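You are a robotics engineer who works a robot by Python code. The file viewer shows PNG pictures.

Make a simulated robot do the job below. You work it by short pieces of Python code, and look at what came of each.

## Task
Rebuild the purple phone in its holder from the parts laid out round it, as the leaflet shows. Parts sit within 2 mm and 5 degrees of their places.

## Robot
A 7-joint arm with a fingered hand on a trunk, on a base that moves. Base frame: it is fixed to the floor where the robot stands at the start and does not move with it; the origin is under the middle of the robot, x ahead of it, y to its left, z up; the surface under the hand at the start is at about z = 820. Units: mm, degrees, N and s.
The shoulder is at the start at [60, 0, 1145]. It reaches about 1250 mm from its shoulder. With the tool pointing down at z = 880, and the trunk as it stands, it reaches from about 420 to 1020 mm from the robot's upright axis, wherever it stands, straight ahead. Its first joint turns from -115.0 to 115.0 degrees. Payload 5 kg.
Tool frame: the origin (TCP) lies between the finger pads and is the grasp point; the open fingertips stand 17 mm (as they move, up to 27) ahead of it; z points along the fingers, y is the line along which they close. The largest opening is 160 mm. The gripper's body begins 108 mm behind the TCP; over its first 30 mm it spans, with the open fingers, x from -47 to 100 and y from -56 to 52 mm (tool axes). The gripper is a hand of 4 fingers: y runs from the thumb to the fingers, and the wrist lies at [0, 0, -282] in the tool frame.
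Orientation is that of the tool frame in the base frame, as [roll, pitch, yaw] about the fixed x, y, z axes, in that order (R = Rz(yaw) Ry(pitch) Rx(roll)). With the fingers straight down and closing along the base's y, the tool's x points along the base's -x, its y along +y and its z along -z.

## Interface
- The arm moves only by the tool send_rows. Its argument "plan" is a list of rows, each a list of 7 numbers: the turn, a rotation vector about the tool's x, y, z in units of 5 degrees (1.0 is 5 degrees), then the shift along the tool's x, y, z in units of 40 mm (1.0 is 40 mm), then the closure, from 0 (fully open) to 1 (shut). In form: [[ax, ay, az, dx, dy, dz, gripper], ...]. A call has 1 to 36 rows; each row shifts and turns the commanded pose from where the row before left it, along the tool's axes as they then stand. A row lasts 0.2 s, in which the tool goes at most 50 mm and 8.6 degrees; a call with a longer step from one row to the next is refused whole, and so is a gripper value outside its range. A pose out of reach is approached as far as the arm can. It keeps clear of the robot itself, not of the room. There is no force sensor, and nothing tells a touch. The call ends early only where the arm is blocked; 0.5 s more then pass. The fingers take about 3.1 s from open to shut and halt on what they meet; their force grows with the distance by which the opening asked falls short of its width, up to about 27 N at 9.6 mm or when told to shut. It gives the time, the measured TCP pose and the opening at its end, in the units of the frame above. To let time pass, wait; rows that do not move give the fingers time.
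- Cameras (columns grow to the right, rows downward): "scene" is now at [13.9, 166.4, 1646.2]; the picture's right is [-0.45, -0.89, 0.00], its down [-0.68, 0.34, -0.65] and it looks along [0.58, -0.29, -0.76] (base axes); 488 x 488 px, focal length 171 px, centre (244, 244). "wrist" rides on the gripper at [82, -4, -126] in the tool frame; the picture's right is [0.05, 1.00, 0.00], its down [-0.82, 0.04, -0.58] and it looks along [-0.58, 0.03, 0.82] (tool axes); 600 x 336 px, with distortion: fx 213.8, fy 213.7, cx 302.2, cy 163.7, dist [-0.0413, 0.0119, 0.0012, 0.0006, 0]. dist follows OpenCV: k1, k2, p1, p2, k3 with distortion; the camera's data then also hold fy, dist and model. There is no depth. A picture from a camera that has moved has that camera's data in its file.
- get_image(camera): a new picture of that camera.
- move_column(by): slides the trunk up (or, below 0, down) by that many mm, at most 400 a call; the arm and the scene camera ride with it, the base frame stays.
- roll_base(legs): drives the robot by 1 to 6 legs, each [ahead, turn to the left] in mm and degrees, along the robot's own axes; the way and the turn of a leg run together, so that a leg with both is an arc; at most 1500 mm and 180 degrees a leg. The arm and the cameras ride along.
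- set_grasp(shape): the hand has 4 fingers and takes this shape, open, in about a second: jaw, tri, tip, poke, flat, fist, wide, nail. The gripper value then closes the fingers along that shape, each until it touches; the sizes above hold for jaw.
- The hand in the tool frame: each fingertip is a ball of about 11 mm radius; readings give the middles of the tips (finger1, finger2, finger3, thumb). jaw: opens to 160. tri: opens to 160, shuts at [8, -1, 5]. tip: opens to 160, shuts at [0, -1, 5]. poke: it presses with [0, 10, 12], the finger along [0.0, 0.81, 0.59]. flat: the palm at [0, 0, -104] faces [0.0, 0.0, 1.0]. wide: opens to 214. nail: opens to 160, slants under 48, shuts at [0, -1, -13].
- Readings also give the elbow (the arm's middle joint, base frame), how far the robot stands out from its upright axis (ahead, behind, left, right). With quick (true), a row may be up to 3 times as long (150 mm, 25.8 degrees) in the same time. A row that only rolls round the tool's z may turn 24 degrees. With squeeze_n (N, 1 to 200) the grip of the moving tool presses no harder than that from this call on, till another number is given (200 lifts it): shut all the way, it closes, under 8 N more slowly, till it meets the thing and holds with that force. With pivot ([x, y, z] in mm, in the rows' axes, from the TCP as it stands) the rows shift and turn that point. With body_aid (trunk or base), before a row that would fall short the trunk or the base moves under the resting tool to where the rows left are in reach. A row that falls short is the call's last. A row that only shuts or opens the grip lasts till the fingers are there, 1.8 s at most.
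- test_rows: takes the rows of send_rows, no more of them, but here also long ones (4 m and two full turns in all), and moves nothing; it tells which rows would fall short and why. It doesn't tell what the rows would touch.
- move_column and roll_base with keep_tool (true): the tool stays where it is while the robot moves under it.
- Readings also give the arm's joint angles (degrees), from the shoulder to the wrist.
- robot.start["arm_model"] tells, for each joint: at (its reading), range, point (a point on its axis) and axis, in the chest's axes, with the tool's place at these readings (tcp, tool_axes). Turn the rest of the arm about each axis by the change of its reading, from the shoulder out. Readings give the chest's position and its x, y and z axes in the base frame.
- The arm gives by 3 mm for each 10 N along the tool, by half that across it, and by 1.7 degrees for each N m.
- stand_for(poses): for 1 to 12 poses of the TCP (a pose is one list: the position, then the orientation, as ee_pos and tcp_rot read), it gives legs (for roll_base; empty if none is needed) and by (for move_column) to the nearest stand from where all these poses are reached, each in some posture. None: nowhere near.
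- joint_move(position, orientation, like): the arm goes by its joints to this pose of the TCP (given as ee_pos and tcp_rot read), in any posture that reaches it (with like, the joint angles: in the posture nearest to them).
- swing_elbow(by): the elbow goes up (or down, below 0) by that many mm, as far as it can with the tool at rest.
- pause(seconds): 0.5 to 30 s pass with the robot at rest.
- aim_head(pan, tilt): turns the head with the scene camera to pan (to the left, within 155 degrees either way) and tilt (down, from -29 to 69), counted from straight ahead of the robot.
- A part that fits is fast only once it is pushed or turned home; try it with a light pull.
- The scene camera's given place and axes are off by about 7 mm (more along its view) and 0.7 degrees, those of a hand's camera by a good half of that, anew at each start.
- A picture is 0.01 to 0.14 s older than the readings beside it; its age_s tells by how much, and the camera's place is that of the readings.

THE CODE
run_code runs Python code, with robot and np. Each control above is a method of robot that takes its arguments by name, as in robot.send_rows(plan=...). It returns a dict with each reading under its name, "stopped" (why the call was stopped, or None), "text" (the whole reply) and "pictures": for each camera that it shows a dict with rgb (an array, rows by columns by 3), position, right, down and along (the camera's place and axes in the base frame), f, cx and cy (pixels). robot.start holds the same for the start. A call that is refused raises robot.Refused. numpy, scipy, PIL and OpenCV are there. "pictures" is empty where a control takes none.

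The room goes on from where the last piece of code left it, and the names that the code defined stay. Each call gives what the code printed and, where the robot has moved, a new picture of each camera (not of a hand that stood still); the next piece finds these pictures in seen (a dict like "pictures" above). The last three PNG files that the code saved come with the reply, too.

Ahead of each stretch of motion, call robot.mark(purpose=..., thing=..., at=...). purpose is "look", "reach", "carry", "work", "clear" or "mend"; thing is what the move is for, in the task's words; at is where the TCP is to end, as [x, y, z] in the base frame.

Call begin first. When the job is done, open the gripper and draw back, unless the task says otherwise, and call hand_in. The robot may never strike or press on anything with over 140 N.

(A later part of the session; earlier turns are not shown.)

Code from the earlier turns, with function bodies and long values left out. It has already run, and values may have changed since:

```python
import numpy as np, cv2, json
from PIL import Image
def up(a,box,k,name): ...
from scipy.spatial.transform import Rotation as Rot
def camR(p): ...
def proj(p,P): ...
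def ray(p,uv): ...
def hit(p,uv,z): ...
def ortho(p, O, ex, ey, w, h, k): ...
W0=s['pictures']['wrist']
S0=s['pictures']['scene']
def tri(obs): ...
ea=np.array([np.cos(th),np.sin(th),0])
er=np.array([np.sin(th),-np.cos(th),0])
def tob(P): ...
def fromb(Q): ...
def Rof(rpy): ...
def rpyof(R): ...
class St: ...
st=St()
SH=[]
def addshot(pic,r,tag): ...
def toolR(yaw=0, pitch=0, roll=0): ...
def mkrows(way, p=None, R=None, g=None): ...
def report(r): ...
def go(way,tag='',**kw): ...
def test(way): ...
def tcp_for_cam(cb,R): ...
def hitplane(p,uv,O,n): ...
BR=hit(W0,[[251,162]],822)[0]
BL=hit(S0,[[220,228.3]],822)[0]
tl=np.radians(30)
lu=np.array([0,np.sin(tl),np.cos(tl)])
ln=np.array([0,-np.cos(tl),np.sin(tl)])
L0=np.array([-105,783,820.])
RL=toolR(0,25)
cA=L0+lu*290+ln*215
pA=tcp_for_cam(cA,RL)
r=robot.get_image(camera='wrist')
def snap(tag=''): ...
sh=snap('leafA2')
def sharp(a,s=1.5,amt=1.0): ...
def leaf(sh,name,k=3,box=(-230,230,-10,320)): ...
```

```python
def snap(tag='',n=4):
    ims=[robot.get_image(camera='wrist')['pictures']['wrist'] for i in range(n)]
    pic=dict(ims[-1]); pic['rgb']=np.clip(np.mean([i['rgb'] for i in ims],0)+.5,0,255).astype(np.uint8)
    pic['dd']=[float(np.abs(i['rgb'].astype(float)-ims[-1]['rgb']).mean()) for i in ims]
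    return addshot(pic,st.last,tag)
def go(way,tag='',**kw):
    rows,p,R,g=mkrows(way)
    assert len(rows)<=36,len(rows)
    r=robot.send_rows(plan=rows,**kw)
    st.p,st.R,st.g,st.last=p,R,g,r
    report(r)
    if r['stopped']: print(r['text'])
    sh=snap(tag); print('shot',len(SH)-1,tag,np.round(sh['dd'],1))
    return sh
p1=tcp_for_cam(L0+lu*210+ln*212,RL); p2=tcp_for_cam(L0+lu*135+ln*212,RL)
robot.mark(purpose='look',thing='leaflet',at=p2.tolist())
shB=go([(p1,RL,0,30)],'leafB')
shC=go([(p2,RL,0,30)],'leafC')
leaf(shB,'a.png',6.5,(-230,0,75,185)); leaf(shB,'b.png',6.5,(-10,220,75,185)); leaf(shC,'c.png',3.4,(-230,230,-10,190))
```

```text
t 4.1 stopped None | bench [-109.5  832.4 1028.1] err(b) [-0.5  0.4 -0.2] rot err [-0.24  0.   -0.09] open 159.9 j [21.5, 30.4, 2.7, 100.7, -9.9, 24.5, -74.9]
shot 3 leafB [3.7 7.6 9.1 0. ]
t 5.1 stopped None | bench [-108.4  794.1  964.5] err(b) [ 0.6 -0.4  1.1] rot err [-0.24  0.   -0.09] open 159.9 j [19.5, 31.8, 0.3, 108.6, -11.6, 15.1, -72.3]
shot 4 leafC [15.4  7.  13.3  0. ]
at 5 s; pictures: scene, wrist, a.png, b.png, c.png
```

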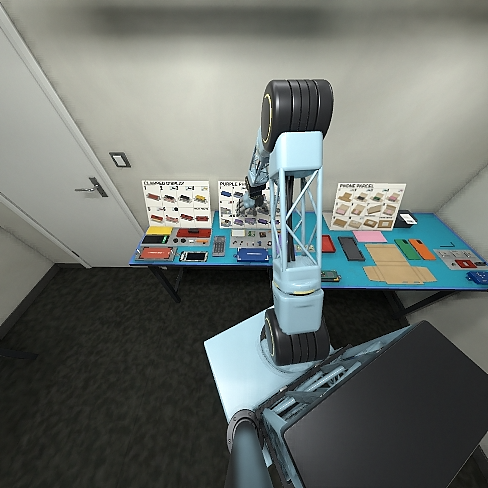

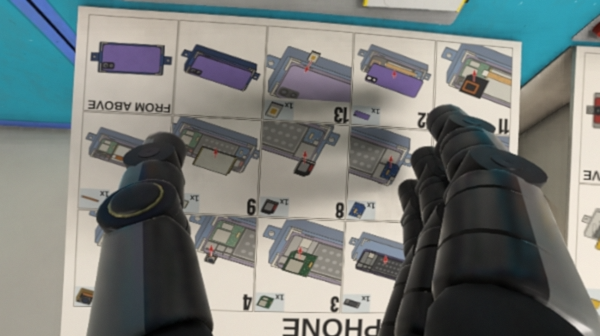

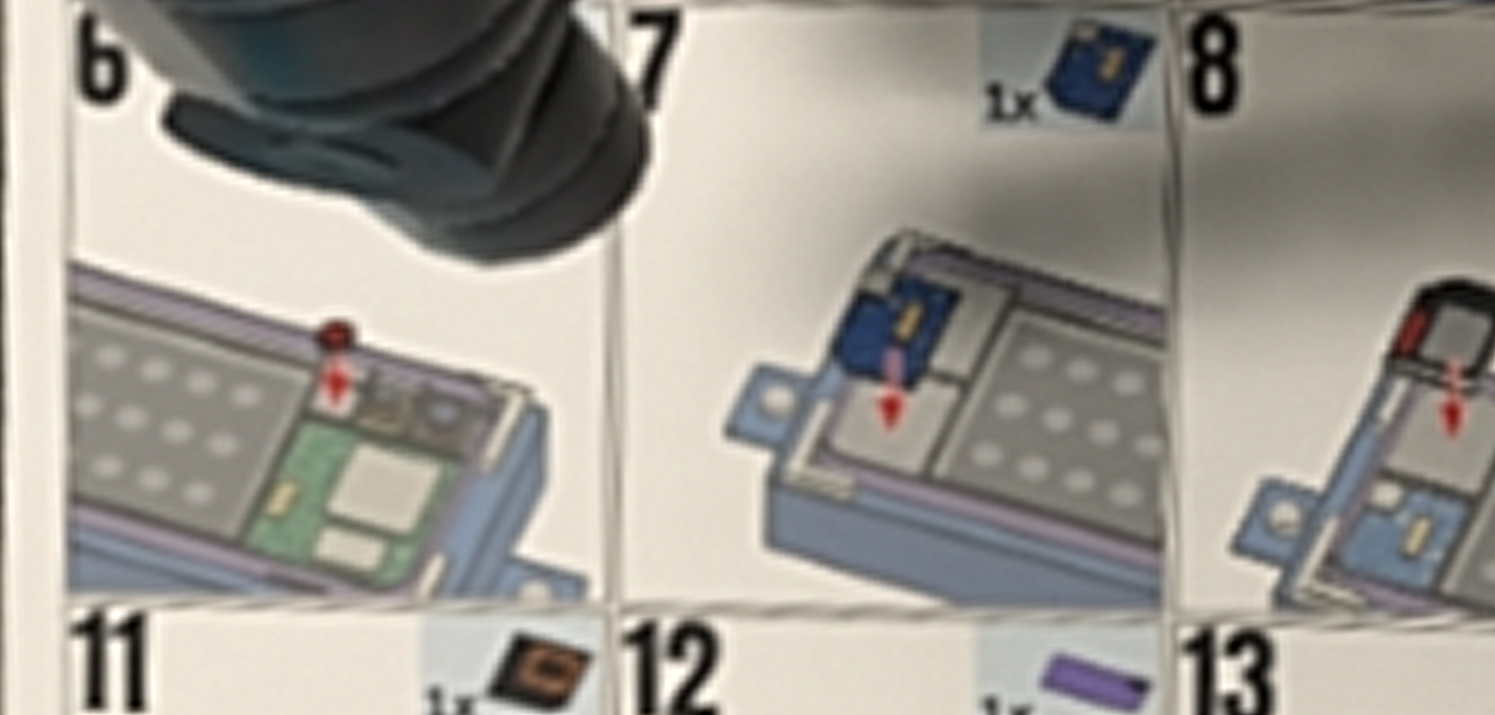

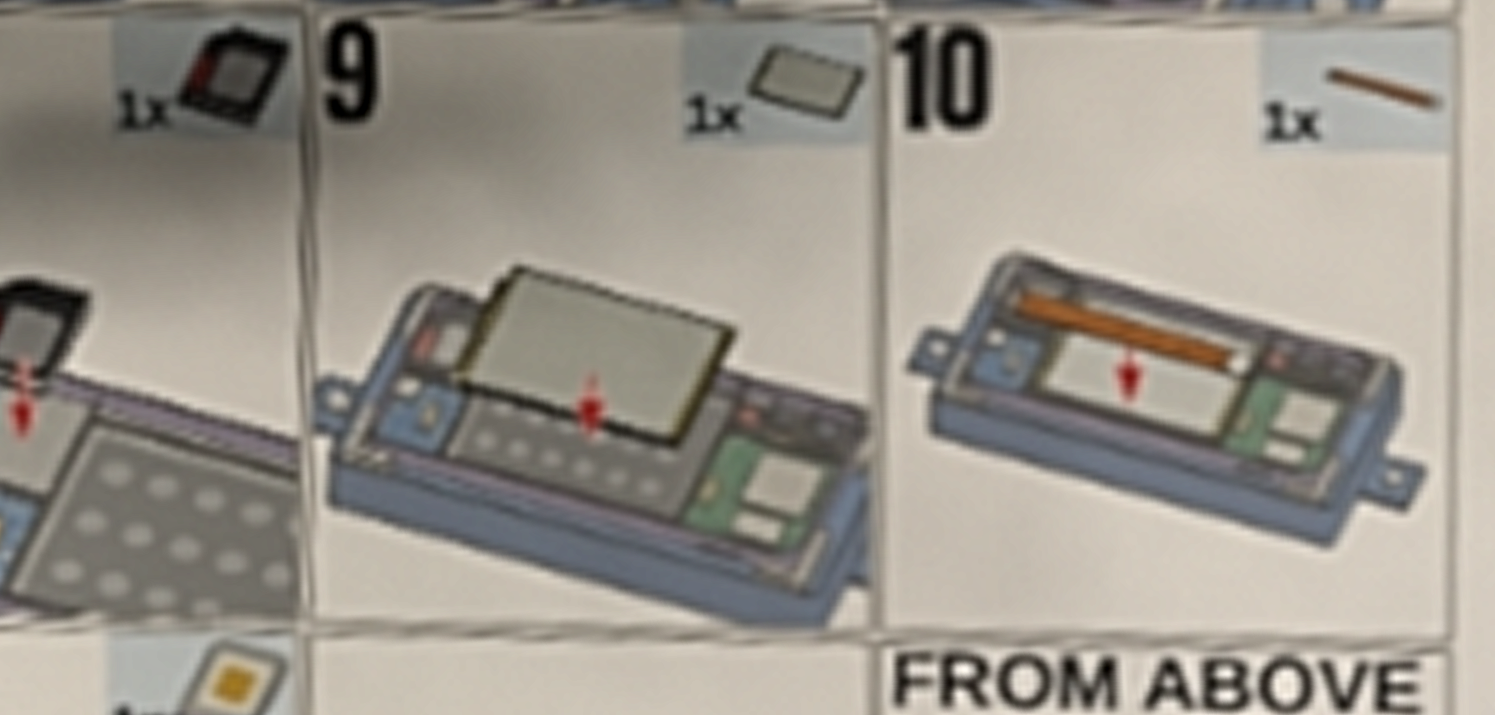

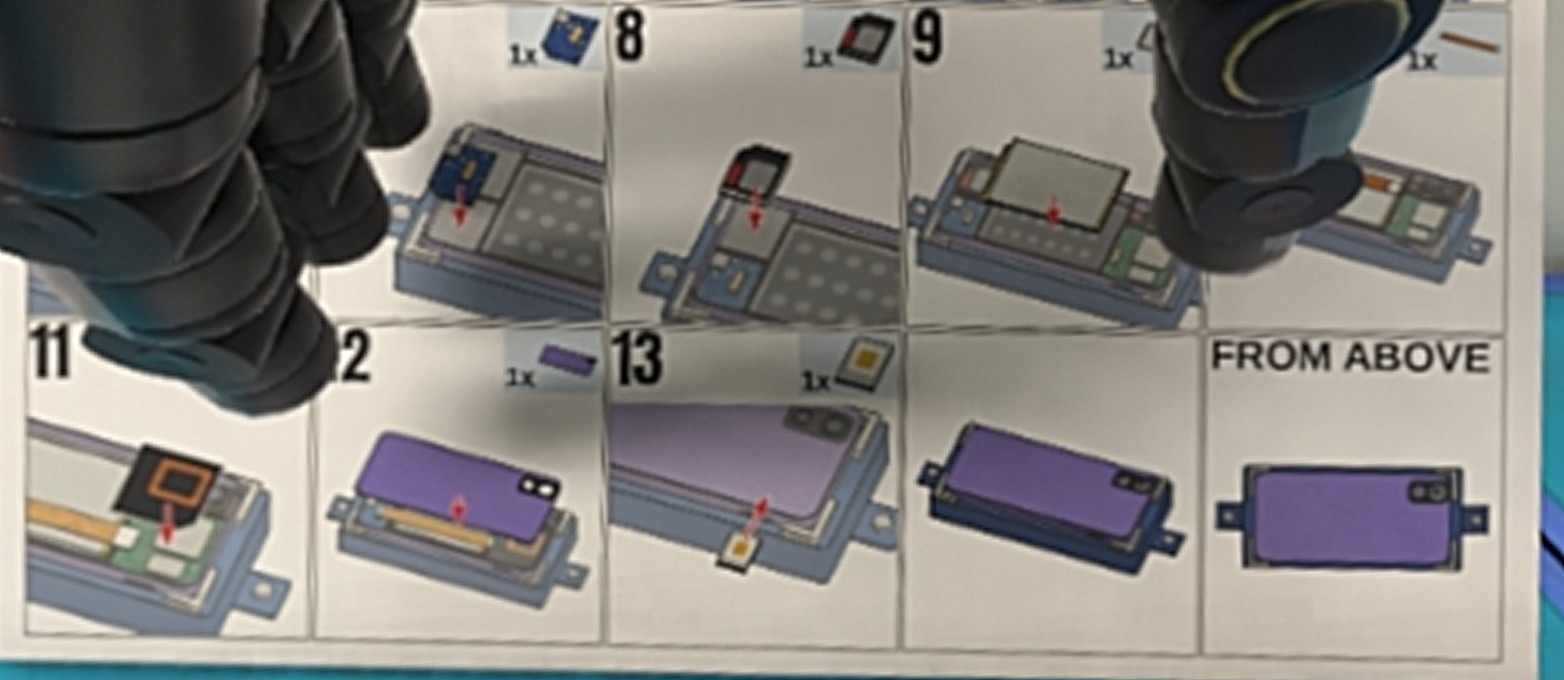

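```python
leaf(shC,'a.png',8.5,(-225,-45,0,95)); leaf(shC,'b.png',8.5,(-55,125,0,95))
ims=[robot.get_image(camera='wrist')['pictures']['wrist'] for i in range(6)]
g0=cv2.cvtColor(ims[0]['rgb'],cv2.COLOR_RGB2GRAY).astype(np.float32)
for i in ims:
    g=cv2.cvtColor(i['rgb'],cv2.COLOR_RGB2GRAY).astype(np.float32)
    print(i['rgb'].mean((0,1)).round(1),cv2.phaseCorrelate(g0,g),i['position'],i['age_s'],np.std(g/g.mean()-g0/g0.mean())*g0.mean())
```

```text
[124.  128.6 125.3] ((0.0, 2.842170943040401e-14), 1.0000000000008025) [ 643.9 -205.1 1042.2] 0.11 0.0
[122.6 127.2 123.8] ((0.0006343172092897476, 0.0010407837602883774), 0.9765490132084599) [ 643.9 -205.1 1042.2] 0.11 1.0649251
[122.2 126.8 123.4] ((-0.0036205417949872754, 0.001172687470841538), 0.974722678149188) [ 643.9 -205.1 1042.2] 0.11 1.0684152
[132.9 138.2 134.6] ((-0.006245098260137638, -0.0011606515635946835), 0.9737210251137063) [ 643.9 -205.1 1042.2] 0.11 1.3667889
[123.  127.6 124.3] ((-0.005940335463321844, -0.0031794099022022237), 0.9760115972448279) [ 643.9 -205.1 1042.2] 0.11 1.0640371
[131.3 136.4 132.8] ((-0.0021851677259974167, 0.0023556303781333554), 0.974768199355514) [ 643.9 -205.1 1042.2] 0.11 1.2100391
at 5 s; pictures: a.png, b.png
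```

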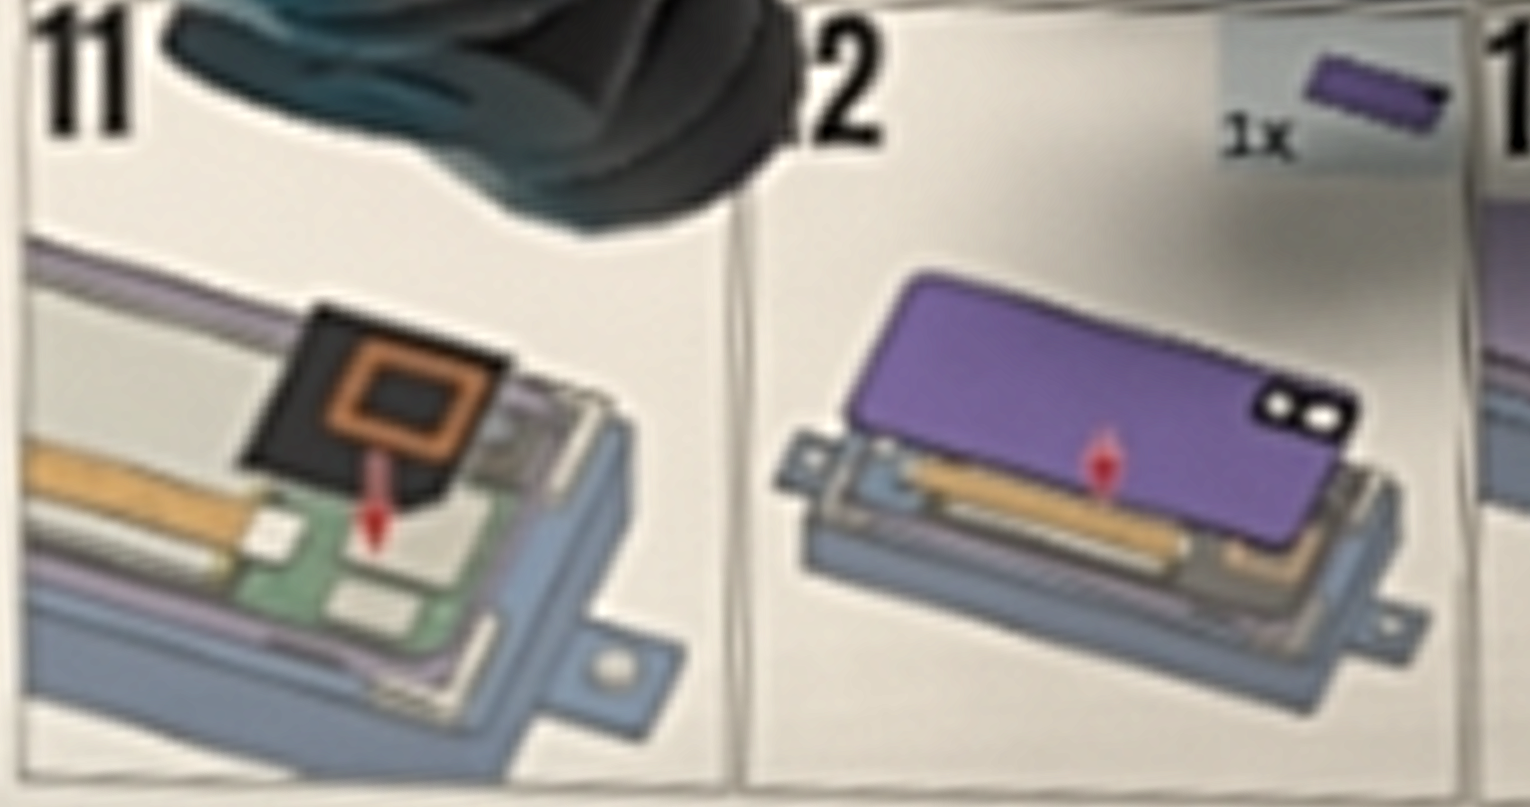

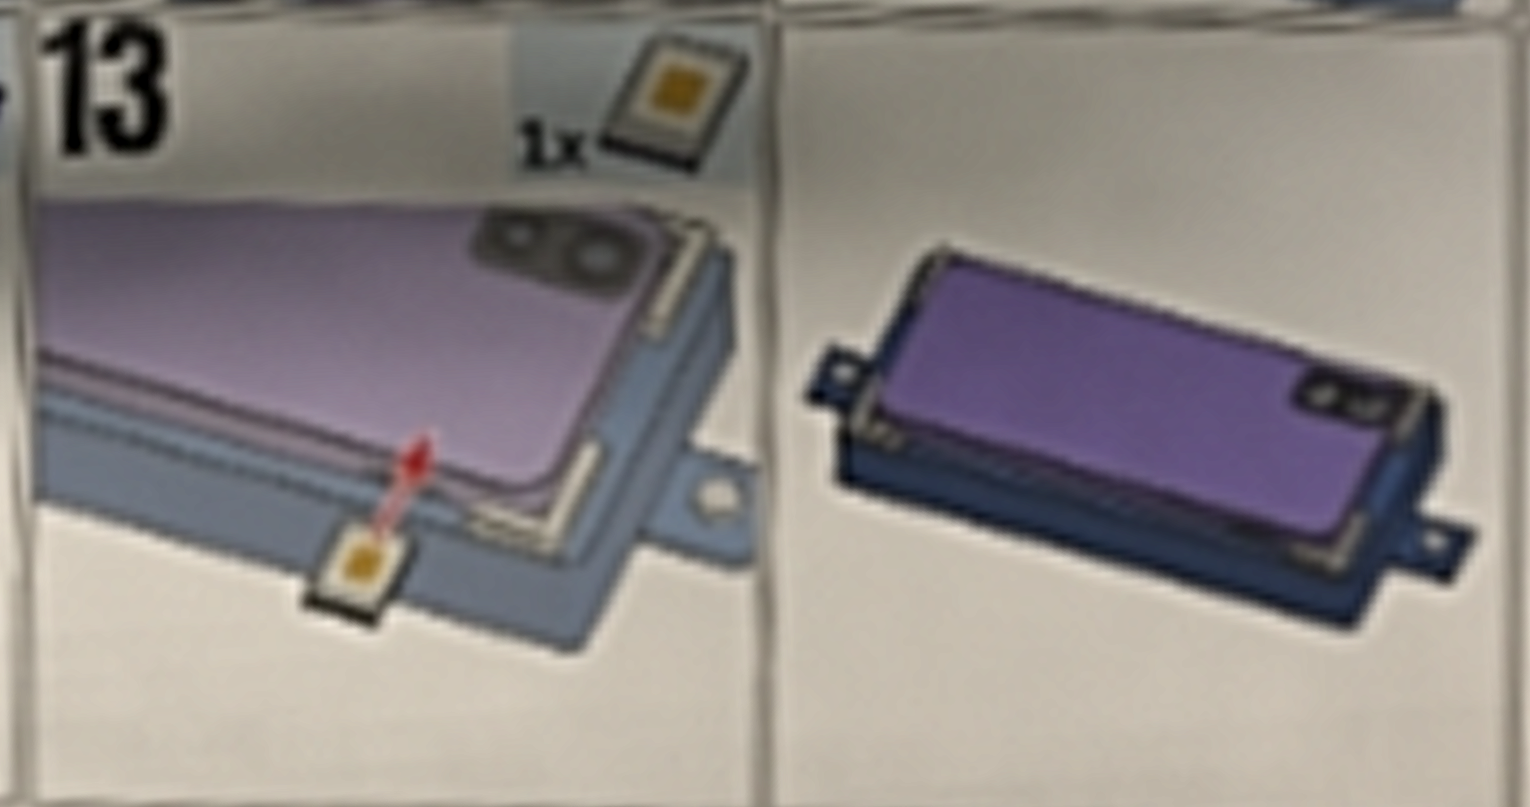

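```python
def top(sh,z,box,k,name=None,grid=10,amt=0.8):
    r0,r1,a0,a1=box
    im=sharp(ortho(sh,fromb([r0,a1,z]),er,-ea,r1-r0,a1-a0,k),k*0.7,amt)
    im=np.ascontiguousarray(im)
    if grid:
        for r in range(int(np.ceil(r0/grid))*grid,int(r1)+1,grid):
            x=int(round((r-r0)*k)); cv2.line(im,(x,0),(x,8),(255,255,0),1); cv2.putText(im,str(r),(x-14,20),0,0.38,(255,255,0),1)
        for a in range(int(np.ceil(a0/grid))*grid,int(a1)+1,grid):
            y=int(round((a1-a)*k)); cv2.line(im,(0,y),(8,y),(255,255,0),1); cv2.putText(im,str(a),(10,y+4),0,0.38,(255,255,0),1)
    if name: Image.fromarray(im).save(name)
    return im
def raw(sh,box,k,name,flip=True):
    x0,y0,x1,y1=box
    im=cv2.resize(sh['rgb'][y0:y1,x0:x1],None,fx=k,fy=k,interpolation=cv2.INTER_CUBIC); im=sharp(im,k*0.9,0.8)
    if flip: im=im[::-1,::-1]
    im=np.ascontiguousarray(im); H,W=im.shape[:2]
    stp=10 if k>=5 else 20
    for u in range((x0//stp+1)*stp,x1,stp):
        x=int((u-x0+.5)*k); x=W-x if flip else x; cv2.line(im,(x,0),(x,8),(255,255,0),1); cv2.putText(im,str(u),(x-12,20),0,0.38,(255,255,0),1)
    for v in range((y0//stp+1)*stp,y1,stp):
        y=int((v-y0+.5)*k); y=H-y if flip else y; cv2.line(im,(0,y),(8,y),(255,255,0),1); cv2.putText(im,str(v),(10,y+4),0,0.38,(255,255,0),1)
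    if name: Image.fromarray(im).save(name)
    return im
pD=fromb([-30,690,925]); RD=toolR(0,-15)
robot.mark(purpose='look',thing='parts on the mat and the holder',at=pD.tolist())
shD=go([(pD,RD,0,30)],'matD')
top(shD,830,(-330,170,490,800),3,'a.png',20)
```

```text
t 6.6 stopped None | bench [-29.  690.2 925.4] err(b) [1.  0.2 0.4] rot err [-0.15 -0.3  -0.19] open 159.9 j [32.3, 40.6, 8.3, 95.5, -5.8, 59.1, -85.4]
shot 5 matD [12.6  5.7 15.8  0. ]
at 7 s; pictures: scene, wrist, a.png
```

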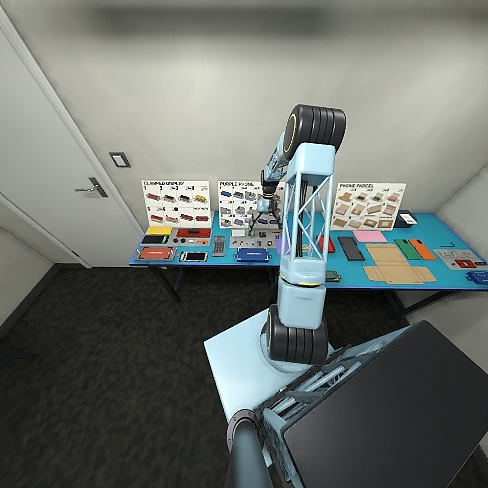

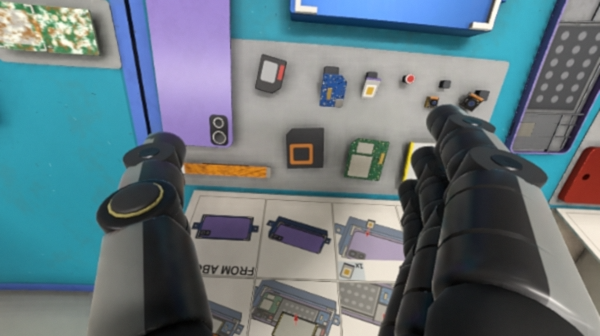

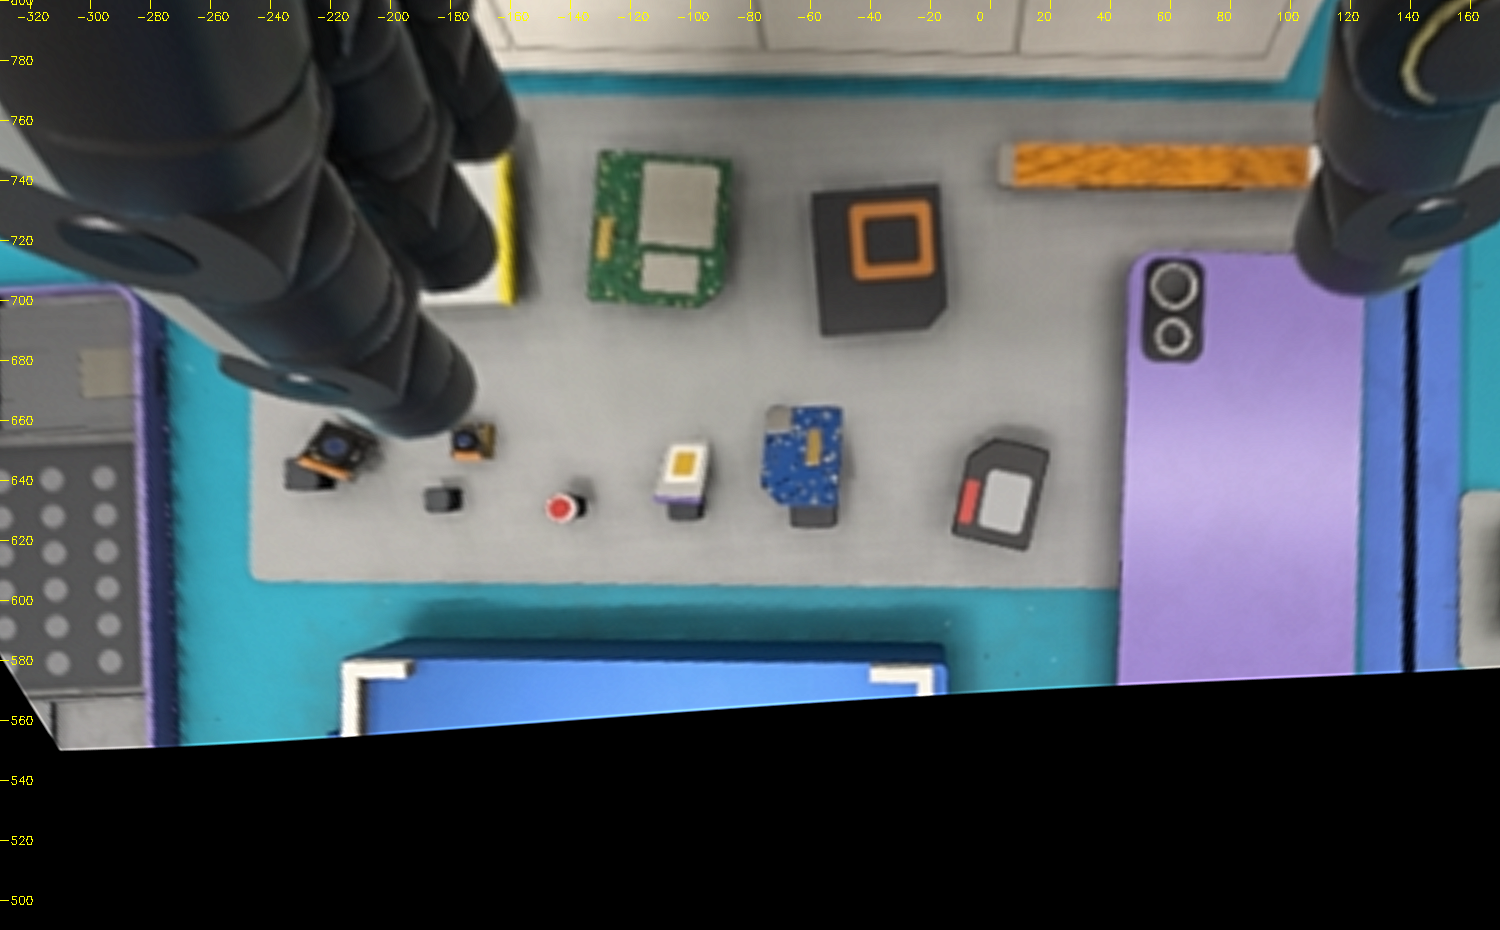

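```python
pE=fromb([-140,575,895]); RE=toolR(0,-5)
robot.mark(purpose='look',thing='holder and small parts',at=pE.tolist())
shE=go([(pE,RE,0,30)],'matE')
top(shE,845,(-270,40,470,700),4.8,'a.png',20)
raw(shE,(200,110,410,200),7,'b.png')
raw(shD,(240,45,500,130),6,'c.png')
```

```text
t 8.3 stopped None | bench [-136.1  575.   893.7] err(b) [ 3.9  0.  -1.3] rot err [-0.2 -0.   0. ] open 159.9 j [21.9, 30.8, 8.1, 119.8, -5.3, 34.7, -73.9]
shot 6 matE [5.4 3.6 8.3 0. ]
at 8 s; pictures: scene, wrist, a.png, b.png, c.png
```

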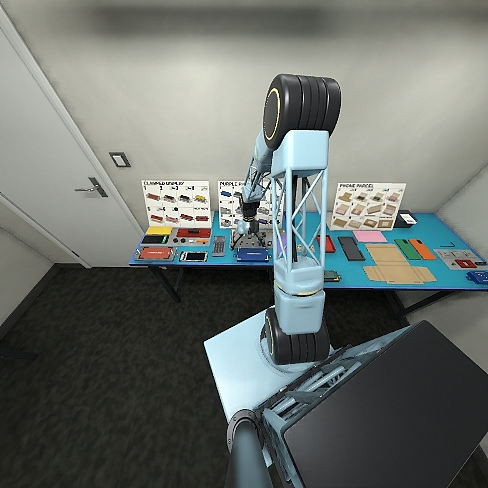

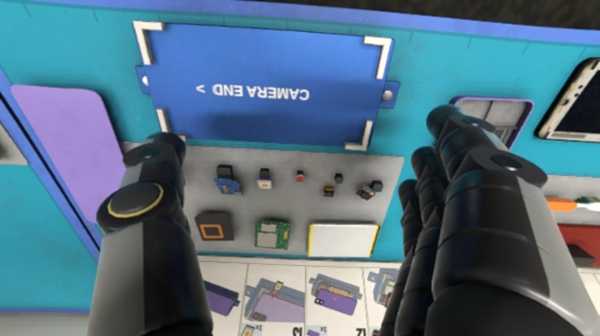

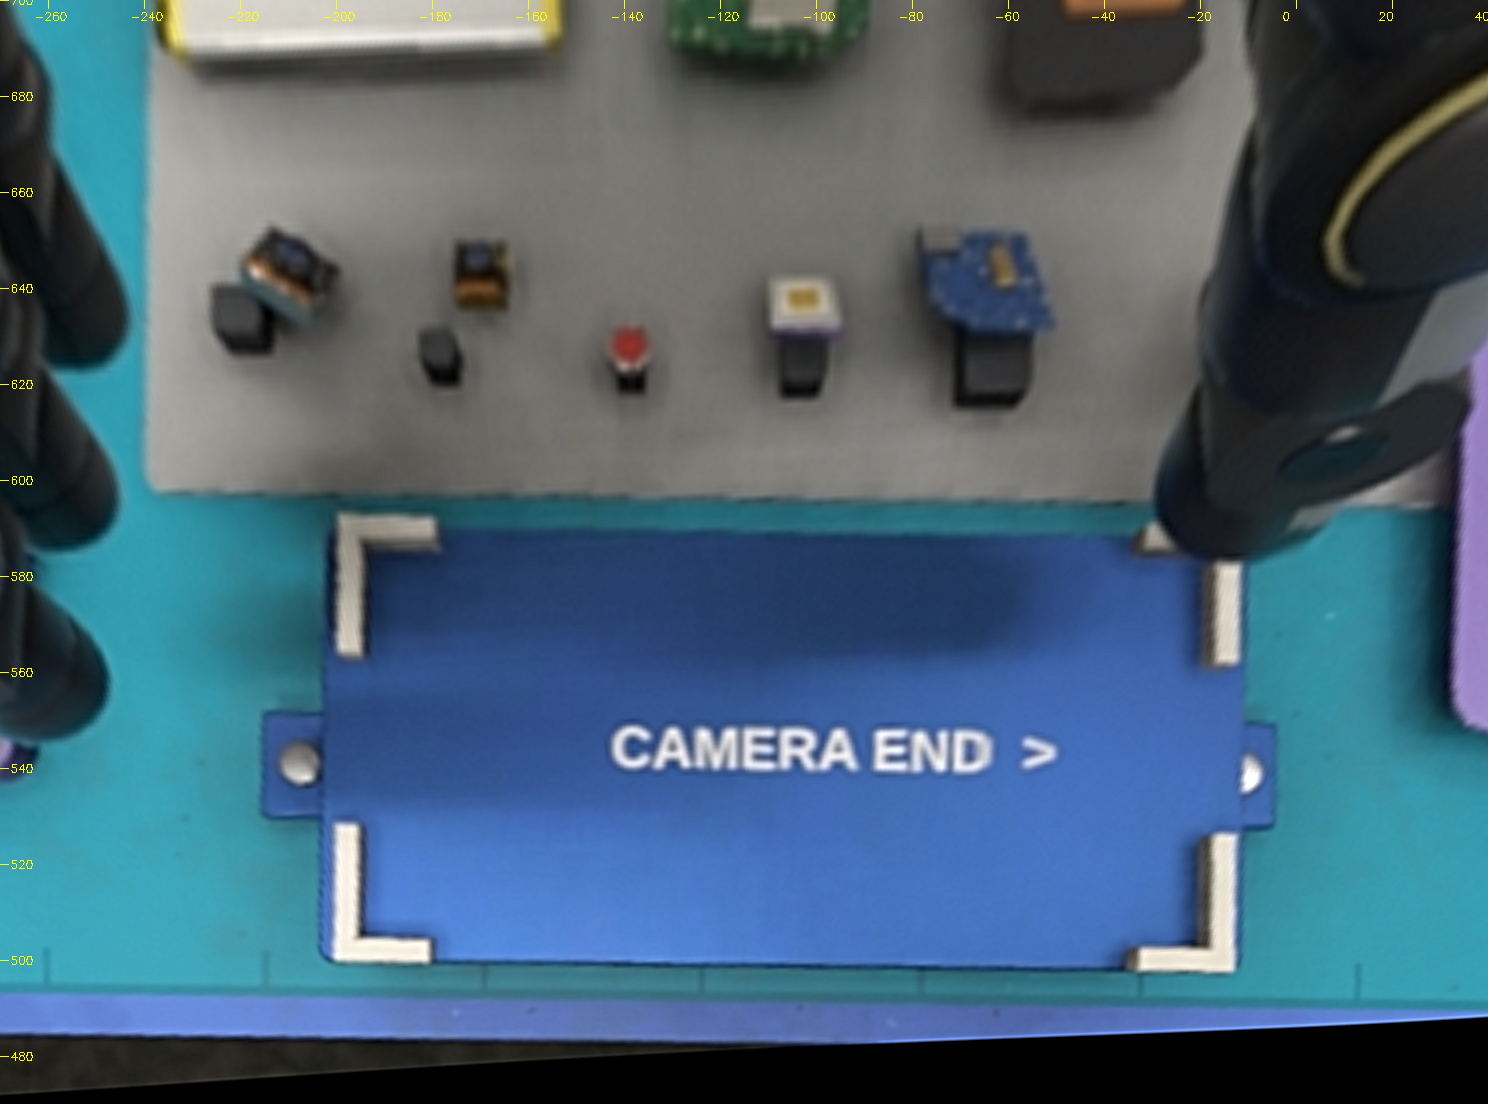

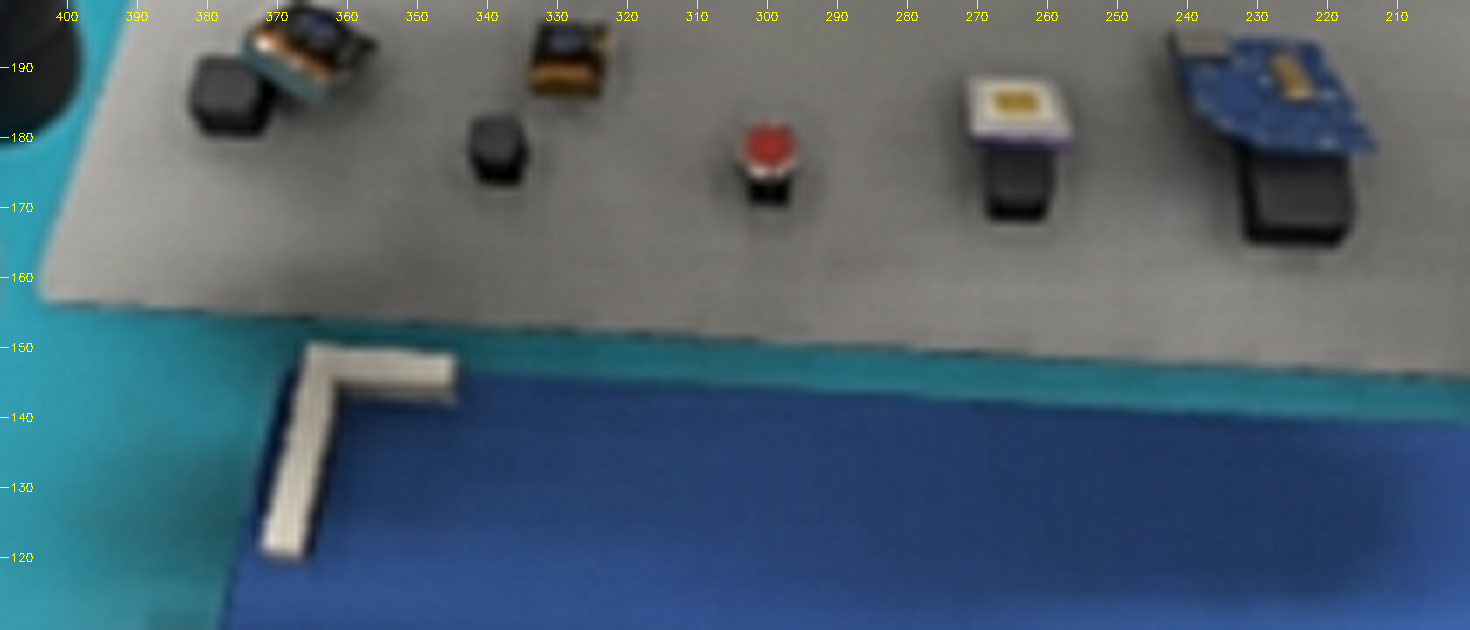

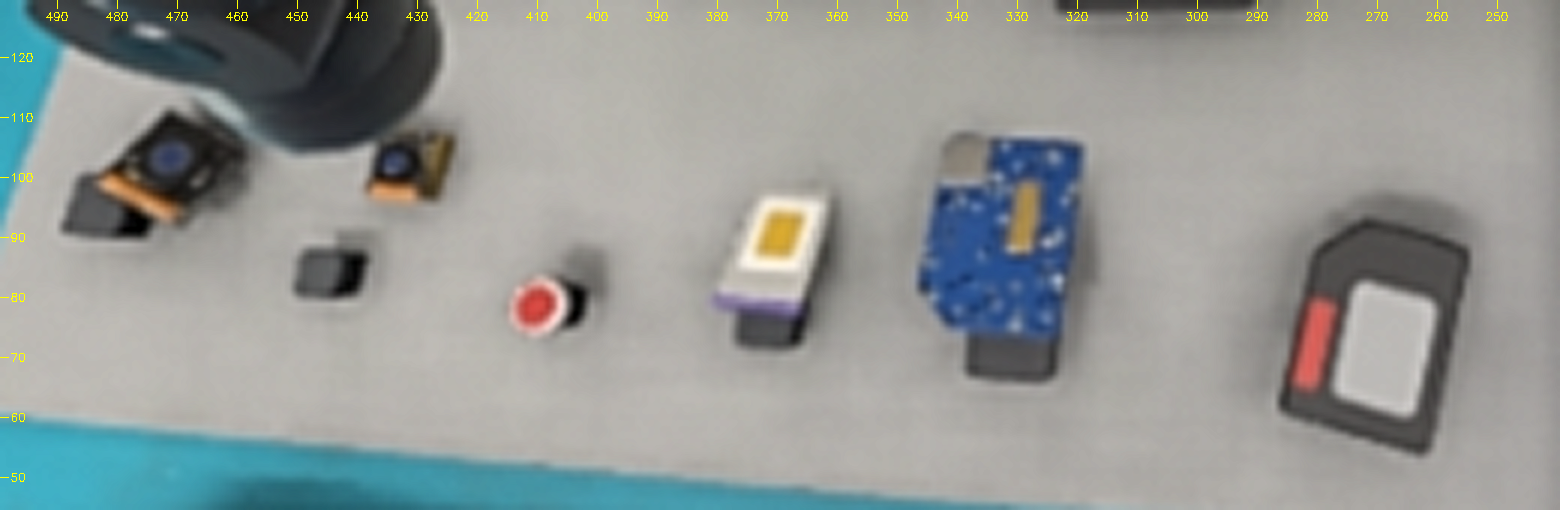

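```python
print(st.last['text'])
r=robot.pause(seconds=0.5); report(r); st.last=r
shE2=snap('matE2')
g0=cv2.cvtColor(shE['rgb'],cv2.COLOR_RGB2GRAY).astype(np.float32);g1=cv2.cvtColor(shE2['rgb'],cv2.COLOR_RGB2GRAY).astype(np.float32)
print(cv2.phaseCorrelate(g0[:110],g1[:110]), shE['position'],shE2['position'])
for sh in SH:
    print(sh['tag'],(sh['tR'].T@(sh['position']-sh['tp'])).round(2),(camR(sh)@sh['tR']).round(4).tolist())
```

```text
t: 8.3
ee_pos: [575.3, -134.8, 893.7]
tcp_rot: [179.8, -5.0, 153.5]
opening: 159.9
shape: jaw
fingertips: [[30.5, 90.3, 7.1], [0.4, 89.9, 6.5], [-29.3, 89.6, 5.9], [0.0, -91.8, 3.4]]
joint angles: [21.9, 30.8, 8.1, 119.8, -5.3, 34.7, -73.9]
elbow: [334.1, -102.9, 1552.4]
joints allow a turn about the tool's z of: [310.0, -150.0]
trunk travel left (down, up): [-500.0, 490.0]
robot x, y, heading: [2.3, -0.7, 0.1]
stands out: [659.0, 310.0, 350.0, 350.0]
chest position: [-0.4, 0.5, 1144.4]
chest axes: [[1.0, -0.0001, 0.0], [0.0001, 1.0, 0.0], [0.0, 0.0, 1.0]]
head pan, tilt: [-26.6, 49.7]
t 8.8 stopped None | bench [-136.2  575.3  893.7] err(b) [ 3.8  0.3 -1.3] rot err [-0.2 -0.   0. ] open 159.9 j [22.0, 30.8, 8.1, 119.7, -5.3, 34.7, -74.0]
((-0.7813411317090981, -0.37587475322933983), 0.8907656512790256) [ 512.1 -105.7 1025.1] [ 512.5 -105.9 1025.2]
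start [  79.97   -3.54 -126.14] [[0.052, 0.9986, -0.0007], [-0.8166, 0.0421, -0.5756], [-0.5748, 0.0305, 0.8177]]
leafA [  80.21   -1.76 -125.74] [[0.0517, 0.9986, 0.0057], [-0.8152, 0.0455, -0.5774], [-0.5769, 0.0252, 0.8164]]
leafA2 [  80.21   -1.76 -125.74] [[0.0517, 0.9986, 0.0057], [-0.8152, 0.0455, -0.5774], [-0.5769, 0.0252, 0.8164]]
leafB [  79.95   -4.3  -124.68] [[0.0516, 0.9987, 0.0003], [-0.8162, 0.0424, -0.5761], [-0.5754, 0.0295, 0.8173]]
leafC [  81.64   -3.99 -123.81] [[0.0511, 0.9987, -0.0003], [-0.8166, 0.0416, -0.5757], [-0.575, 0.0296, 0.8176]]
matD [  81.37   -2.39 -125.78] [[0.0543, 0.9985, 0.0003], [-0.8155, 0.0445, -0.5771], [-0.5762, 0.0311, 0.8167]]
matE [  80.73   -1.72 -124.85] [[0.0525, 0.9986, 0.0018], [-0.8152, 0.0439, -0.5775], [-0.5768, 0.0289, 0.8164]]
matE2 [  80.56   -1.86 -124.96] [[0.0528, 0.9986, 0.001], [-0.8156, 0.0437, -0.577], [-0.5762, 0.0296, 0.8168]]
at 9 s; pictures: scene, wrist
```

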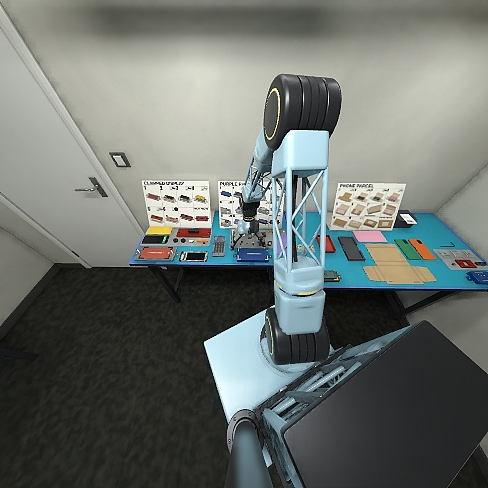

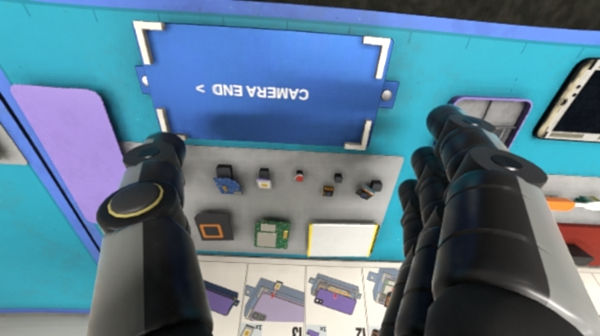

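```python
from scipy.optimize import least_squares
from scipy import ndimage as ndi
# mask of the fingers in the open jaw
jm=np.zeros((336,600),np.uint8)
cv2.fillPoly(jm,[np.array([[83,336],[92,200],[118,150],[145,126],[180,128],[192,150],[190,205],[218,336]])],1)
cv2.fillPoly(jm,[np.array([[373,336],[398,240],[394,180],[408,172],[408,145],[422,135],[424,105],[445,98],[500,120],[552,165],[552,195],[600,290],[600,336]])],1)
def gray(sh):
    if 'gray' not in sh: sh['gray']=cv2.cvtColor(sh['rgb'],cv2.COLOR_RGB2GRAY).astype(np.float32)
    return sh['gray']
def patch(sh,X,e1,e2,half,res):
    t=np.arange(-half,half+1)*res
    P=X+t[None,:,None]*e1+t[:,None,None]*e2
    m=proj(sh,P).astype(np.float32)
    if not np.isfinite(m).all() or m[...,0].min()<2 or m[...,0].max()>597 or m[...,1].min()<2 or m[...,1].max()>333: return None
    mk=sh.get('mask')
    if mk is not None and mk[m[...,1].astype(int),m[...,0].astype(int)].any(): return None
    return cv2.remap(gray(sh),m[...,0],m[...,1],cv2.INTER_CUBIC)
def ncc(big,tpl):
    c=cv2.matchTemplate(big,tpl,cv2.TM_CCOEFF_NORMED); j,i=np.unravel_index(c.argmax(),c.shape)
    if i in(0,c.shape[1]-1) or j in(0,c.shape[0]-1): return None
    gx=(c[j,i+1]-c[j,i-1])/2;gy=(c[j+1,i]-c[j-1,i])/2
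    H=np.array([[c[j,i+1]-2*c[j,i]+c[j,i-1],(c[j+1,i+1]-c[j+1,i-1]-c[j-1,i+1]+c[j-1,i-1])/4],[0,c[j+1,i]-2*c[j,i]+c[j-1,i]]]);H[1,0]=H[0,1]
    ev=np.linalg.eigvalsh(-H)
    if ev[0]<=0 or ev[0]/ev[1]<0.08: return None
    d=-np.linalg.solve(H,[gx,gy])
    return np.array([i+d[0]-(c.shape[1]-1)/2,j+d[1]-(c.shape[0]-1)/2]),c[j,i]
for sh in SH: sh['mask']=jm
views=[0,2,3,4,5,7]
def tracks(ref,O,e1,e2,w,h,views,half=14,res=0.7,srch=14,nmax=120,thr=0.85,V=None):
    V=V or SH
    im=cv2.cvtColor(ortho(V[ref],O,e1,e2,w,h,1/res),cv2.COLOR_RGB2GRAY)
    pts=cv2.goodFeaturesToTrack(im,nmax,0.02,12,blockSize=7).reshape(-1,2); out=[]
    for u,v in pts:
        X=O+(u+.5)*res*e1+(v+.5)*res*e2
        t=patch(V[ref],X,e1,e2,half,res)
        if t is None: continue
        ob={ref:proj(V[ref],X)}
        for k in views:
            if k==ref: continue
            b=patch(V[k],X,e1,e2,half+srch,res)
            if b is None: continue
            m=ncc(b,t)
            if m and m[1]>thr: ob[k]=proj(V[k],X+m[0][0]*res*e1+m[0][1]*res*e2)
        if len(ob)>=2: out.append([X,ob])
    return out
TR=[]
for ref in (2,3,4):
    TR+=tracks(ref,fromb(L0+lu*300+[-215,0,0]),er,-fromb(lu),430,300,views)
nleaf=len(TR)
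for ref in (5,7):
    TR+=tracks(ref,fromb([-420,775,828]),er,-ea,580,300,views,half=9,srch=14,nmax=150,thr=0.88)
print(nleaf,len(TR),[sum(k in t[1] for t in TR) for k in views])
def corr(sh,x,dx=None):
    d=dict(sh); R=camR(sh); 
    xx=x if dx is None else x+dx
    d['position']=sh['position']+R.T@xx[:3]; R2=Rot.from_rotvec(np.radians(xx[3:6])).as_matrix().T@R
    d['right'],d['down'],d['along']=R2; return d
def triN(cams,ob):
    A=np.zeros((3,3));b=np.zeros(3)
    for k,uv in ob.items():
        v=ray(cams[k],uv)[0];M=np.eye(3)-np.outer(v,v);A+=M;b+=M@cams[k]['position']
    return np.linalg.solve(A,b)
def BA(TR,views,sp=0.3,sr=0.05,x0=None,verbose=True):
    idx={k:np.array([i for i,t in enumerate(TR) if k in t[1]],int) for k in views}
    uv={k:np.array([TR[i][1][k] for i in idx[k]]).reshape(-1,2) for k in views}
    def res(x,full=False):
        cams={k:corr(SH[k],x[:6],x[6+6*j:12+6*j]) for j,k in enumerate(views)}
        A=np.zeros((len(TR),3,3));b=np.zeros((len(TR),3))
        for k in views:
            if len(idx[k])==0: continue
            v=ray(cams[k],uv[k]); w=1/np.sum((np.array([TR[i][0] for i in idx[k]])-cams[k]['position'])**2,1)
            M=(np.eye(3)-v[:,:,None]*v[:,None,:])*w[:,None,None]; A[idx[k]]+=M; b[idx[k]]+=M@cams[k]['position']
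        X=np.linalg.solve(A,b[...,None])[...,0]
        e={k:np.nan_to_num(proj(cams[k],X[idx[k]])-uv[k],nan=5) for k in views if len(idx[k])}
        if full: return X,e,idx
        ee=np.concatenate([v.ravel() for v in e.values()])/0.25
        ee=np.sign(ee)*np.sqrt(2*np.log1p(ee**2/2))
        return np.concatenate([ee,x[:3]/4,x[3:6]/0.5,(x[6:].reshape(-1,6)/([sp]*3+[sr]*3)).ravel()])
    x=np.zeros(6+6*len(views))
    if x0 is not None: x[:len(x0)]=x0
    o=least_squares(res,x,max_nfev=30)
    X,e,idx=res(o.x,True)
    if verbose:
        cov=np.linalg.inv(o.jac.T@o.jac)
        print('mount',o.x[:6].round(2),'+-',np.sqrt(np.diag(cov))[:6].round(2),'cost',o.cost)
        for j,k in enumerate(views): print(k,SH[k]['tag'],o.x[6+6*j:12+6*j].round(2),len(idx[k]),np.median(np.linalg.norm(e[k],axis=1)).round(2) if k in e else None)
    return o.x,X,e,idx
x,X,e,idx=BA(TR,views,0.7,0.15)
x,X,e,idx=BA(TR,views,0.05,0.01)
```

```text
195 277 [142, 96, 182, 122, 73, 59]
mount [ 2.64 -1.96  5.23 -0.07  0.1   0.08] +- [2.51 1.24 1.43 0.19 0.15 0.14] cost 123.00494718102173
0 start [ 0.47 -0.11  0.07 -0.04 -0.03 -0.15] 142 0.14
2 leafA2 [-1.2  -1.05  1.32  0.1   0.03  0.18] 96 0.03
3 leafB [ 1.19  0.12 -1.01 -0.1  -0.01 -0.04] 182 0.02
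4 leafC [ 0.14  1.    0.13 -0.13 -0.04 -0.08] 122 0.03
5 matD [-0.15  0.1  -0.22  0.07 -0.02  0.14] 73 0.07
7 matE2 [-0.37 -0.12 -0.13  0.1   0.09 -0.05] 59 0.13
mount [ 1.12 -1.42  6.2   0.17  0.12 -0.1 ] +- [0.58 0.5  0.21 0.04 0.04 0.02] cost 596.1765764814236
0 start [ 0.03  0.02 -0.02  0.    0.   -0.02] 142 0.31
2 leafA2 [-0.37 -0.11  0.12  0.01 -0.05 -0.01] 96 0.45
3 leafB [ 0.55 -0.   -0.22  0.    0.07 -0.  ] 182 0.17
4 leafC [-0.19  0.1   0.14 -0.02 -0.02  0.01] 122 0.14
5 matD [ 0.06  0.05  0.01 -0.01  0.01  0.02] 73 0.21
7 matE2 [-0.09 -0.07 -0.02  0.01 -0.02  0.  ] 59 0.2
at 9 s; pictures: none, as the robot has not moved
```

```python
Cn=np.mean([sh['tR'].T@(sh['position']-sh['tp']) for sh in SH],0); Rn=np.mean([camR(sh)@sh['tR'] for sh in SH],0)
print(Cn,Rn)
def toolcam(x,rgb=None):
    d={k:SH[0][k] for k in('f','fy','cx','cy','dist')}; d['position']=np.array([81.5,-3.6,-125.7]); d['right'],d['down'],d['along']=Rn; d['rgb']=rgb
    return corr(d,np.asarray(x,float))
def sph(cam,C,r):
    v=np.asarray(C)-cam['position'];D=np.linalg.norm(v);v=v/D
    a=np.cross(v,[0.3,0.1,1]);a/=np.linalg.norm(a);b=np.cross(v,a);t=np.linspace(0,2*np.pi,60)
    return proj(cam,np.asarray(C)-v*r*r/D+r*np.sqrt(1-r*r/D/D)*(np.cos(t)[:,None]*a+np.sin(t)[:,None]*b))
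def over(sh,box,k,curves,name=None,flip=True,gam=1.0,pts=()):
    x0,y0,x1,y1=box
    im=cv2.resize(sh['rgb'][y0:y1,x0:x1],None,fx=k,fy=k,interpolation=cv2.INTER_CUBIC); im=sharp(im,k*0.9,0.6)
    im=(255*(im/255.)**gam).astype(np.uint8)
    for c,col in curves:
        c=(np.asarray(c)-[x0,y0]+.5)*k-.5
        cv2.polylines(im,[(c*16).astype(np.int32)],True,col,1,cv2.LINE_AA,4)
    for c,col in pts:
        for q in np.asarray(c).reshape(-1,2):
            q=(q-[x0,y0]+.5)*k-.5; cv2.drawMarker(im,(int(round(q[0])),int(round(q[1]))),col,cv2.MARKER_CROSS,7,1)
    if flip: im=im[::-1,::-1]
    im=np.ascontiguousarray(im); H,W=im.shape[:2]; stp=10 if k>=5 else 20
    for u in range((x0//stp+1)*stp,x1,stp):
        x=int((u-x0+.5)*k); x=W-x if flip else x; cv2.line(im,(x,0),(x,8),(255,255,0),1); cv2.putText(im,str(u),(x-12,20),0,0.38,(255,255,0),1)
    for v in range((y0//stp+1)*stp,y1,stp):
        y=int((v-y0+.5)*k); y=H-y if flip else y; cv2.line(im,(0,y),(8,y),(255,255,0),1); cv2.putText(im,str(v),(10,y+4),0,0.38,(255,255,0),1)
    if name: Image.fromarray(im).save(name)
    return im
tips=np.array([[30,90,6.5],[0,90,6.5],[-30,90,6.5],[0,-91.8,3.4]])
cur=[(sph(toolcam([0]*6),t,11),(255,0,0)) for t in tips]+[(sph(toolcam([2.6,-2,5.2,-.07,.1,.08]),t,11),(0,255,0)) for t in tips]
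a=over(SH[2],(385,90,505,220),7,cur,gam=0.6); b=over(SH[2],(100,90,200,220),7,cur,gam=0.6)
Image.fromarray(np.hstack([a,b])).save('a.png')
```

```text
[  80.58050993   -2.66357483 -125.21156792] [[ 0.05221327  0.99863111  0.0017387 ]
 [-0.81575454  0.04365688 -0.57674582]
 [-0.57603508  0.02869676  0.81691778]]
at 9 s; pictures: a.png
```

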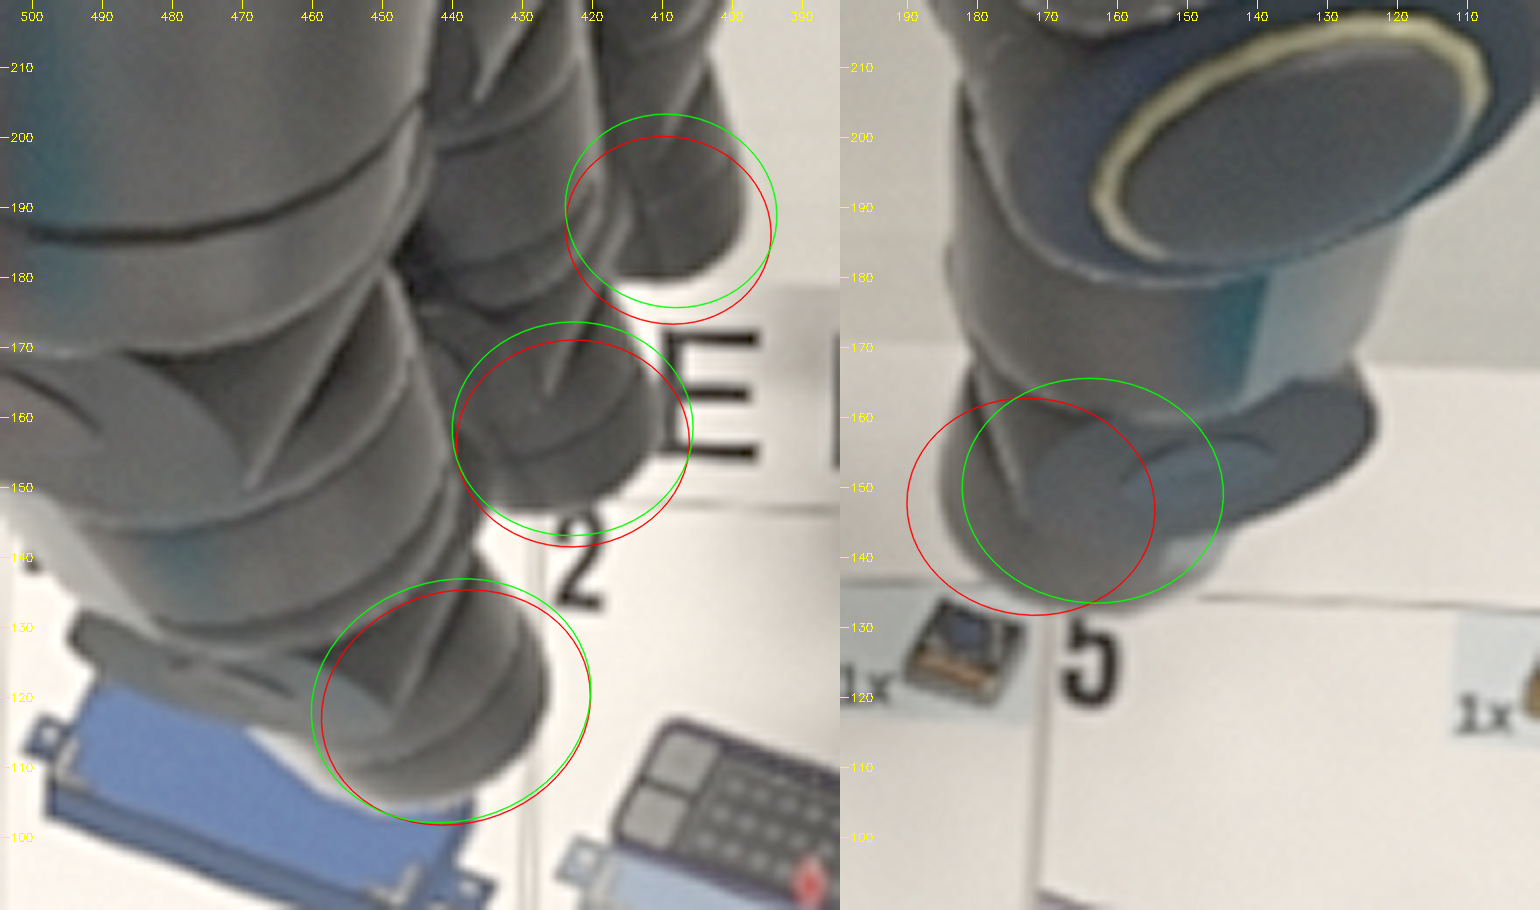

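```python
def go(way,tag='',settle=0.5,**kw):
    rows,p,R,g=mkrows(way)
    assert len(rows)<=36,len(rows)
    r=robot.send_rows(plan=rows,**kw)
    st.p,st.R,st.g,st.last=p,R,g,r
    if r['stopped']: print(r['text'])
    if settle and not r['stopped']: r=robot.pause(seconds=settle); st.last=r
    report(r)
    sh=snap(tag); print('shot',len(SH)-1,tag)
    return sh
pF=fromb([-313,612,890]); RF=toolR(0,0)
robot.mark(purpose='reach',thing='phone frame',at=fromb([-313,625,838]).tolist())
shF=go([(pF,RF,0,30)],'frameF'); shF['mask']=jm
mount=np.array([2.6,-2,5.2,-.07,.1,.08])
top(corr(shF,mount),828,(-390,-200,520,730),5.5,'a.png',10)
```

```text
t 11.0 stopped None | bench [-308.8  610.6  890.6] err(b) [ 4.2 -1.4  0.6] rot err [ 0.   0.2 -0.1] open 159.9 j [5.3, 35.8, 7.2, 109.3, -7.0, 35.6, -57.4]
shot 8 frameF
at 11 s; pictures: scene, wrist, a.png
```

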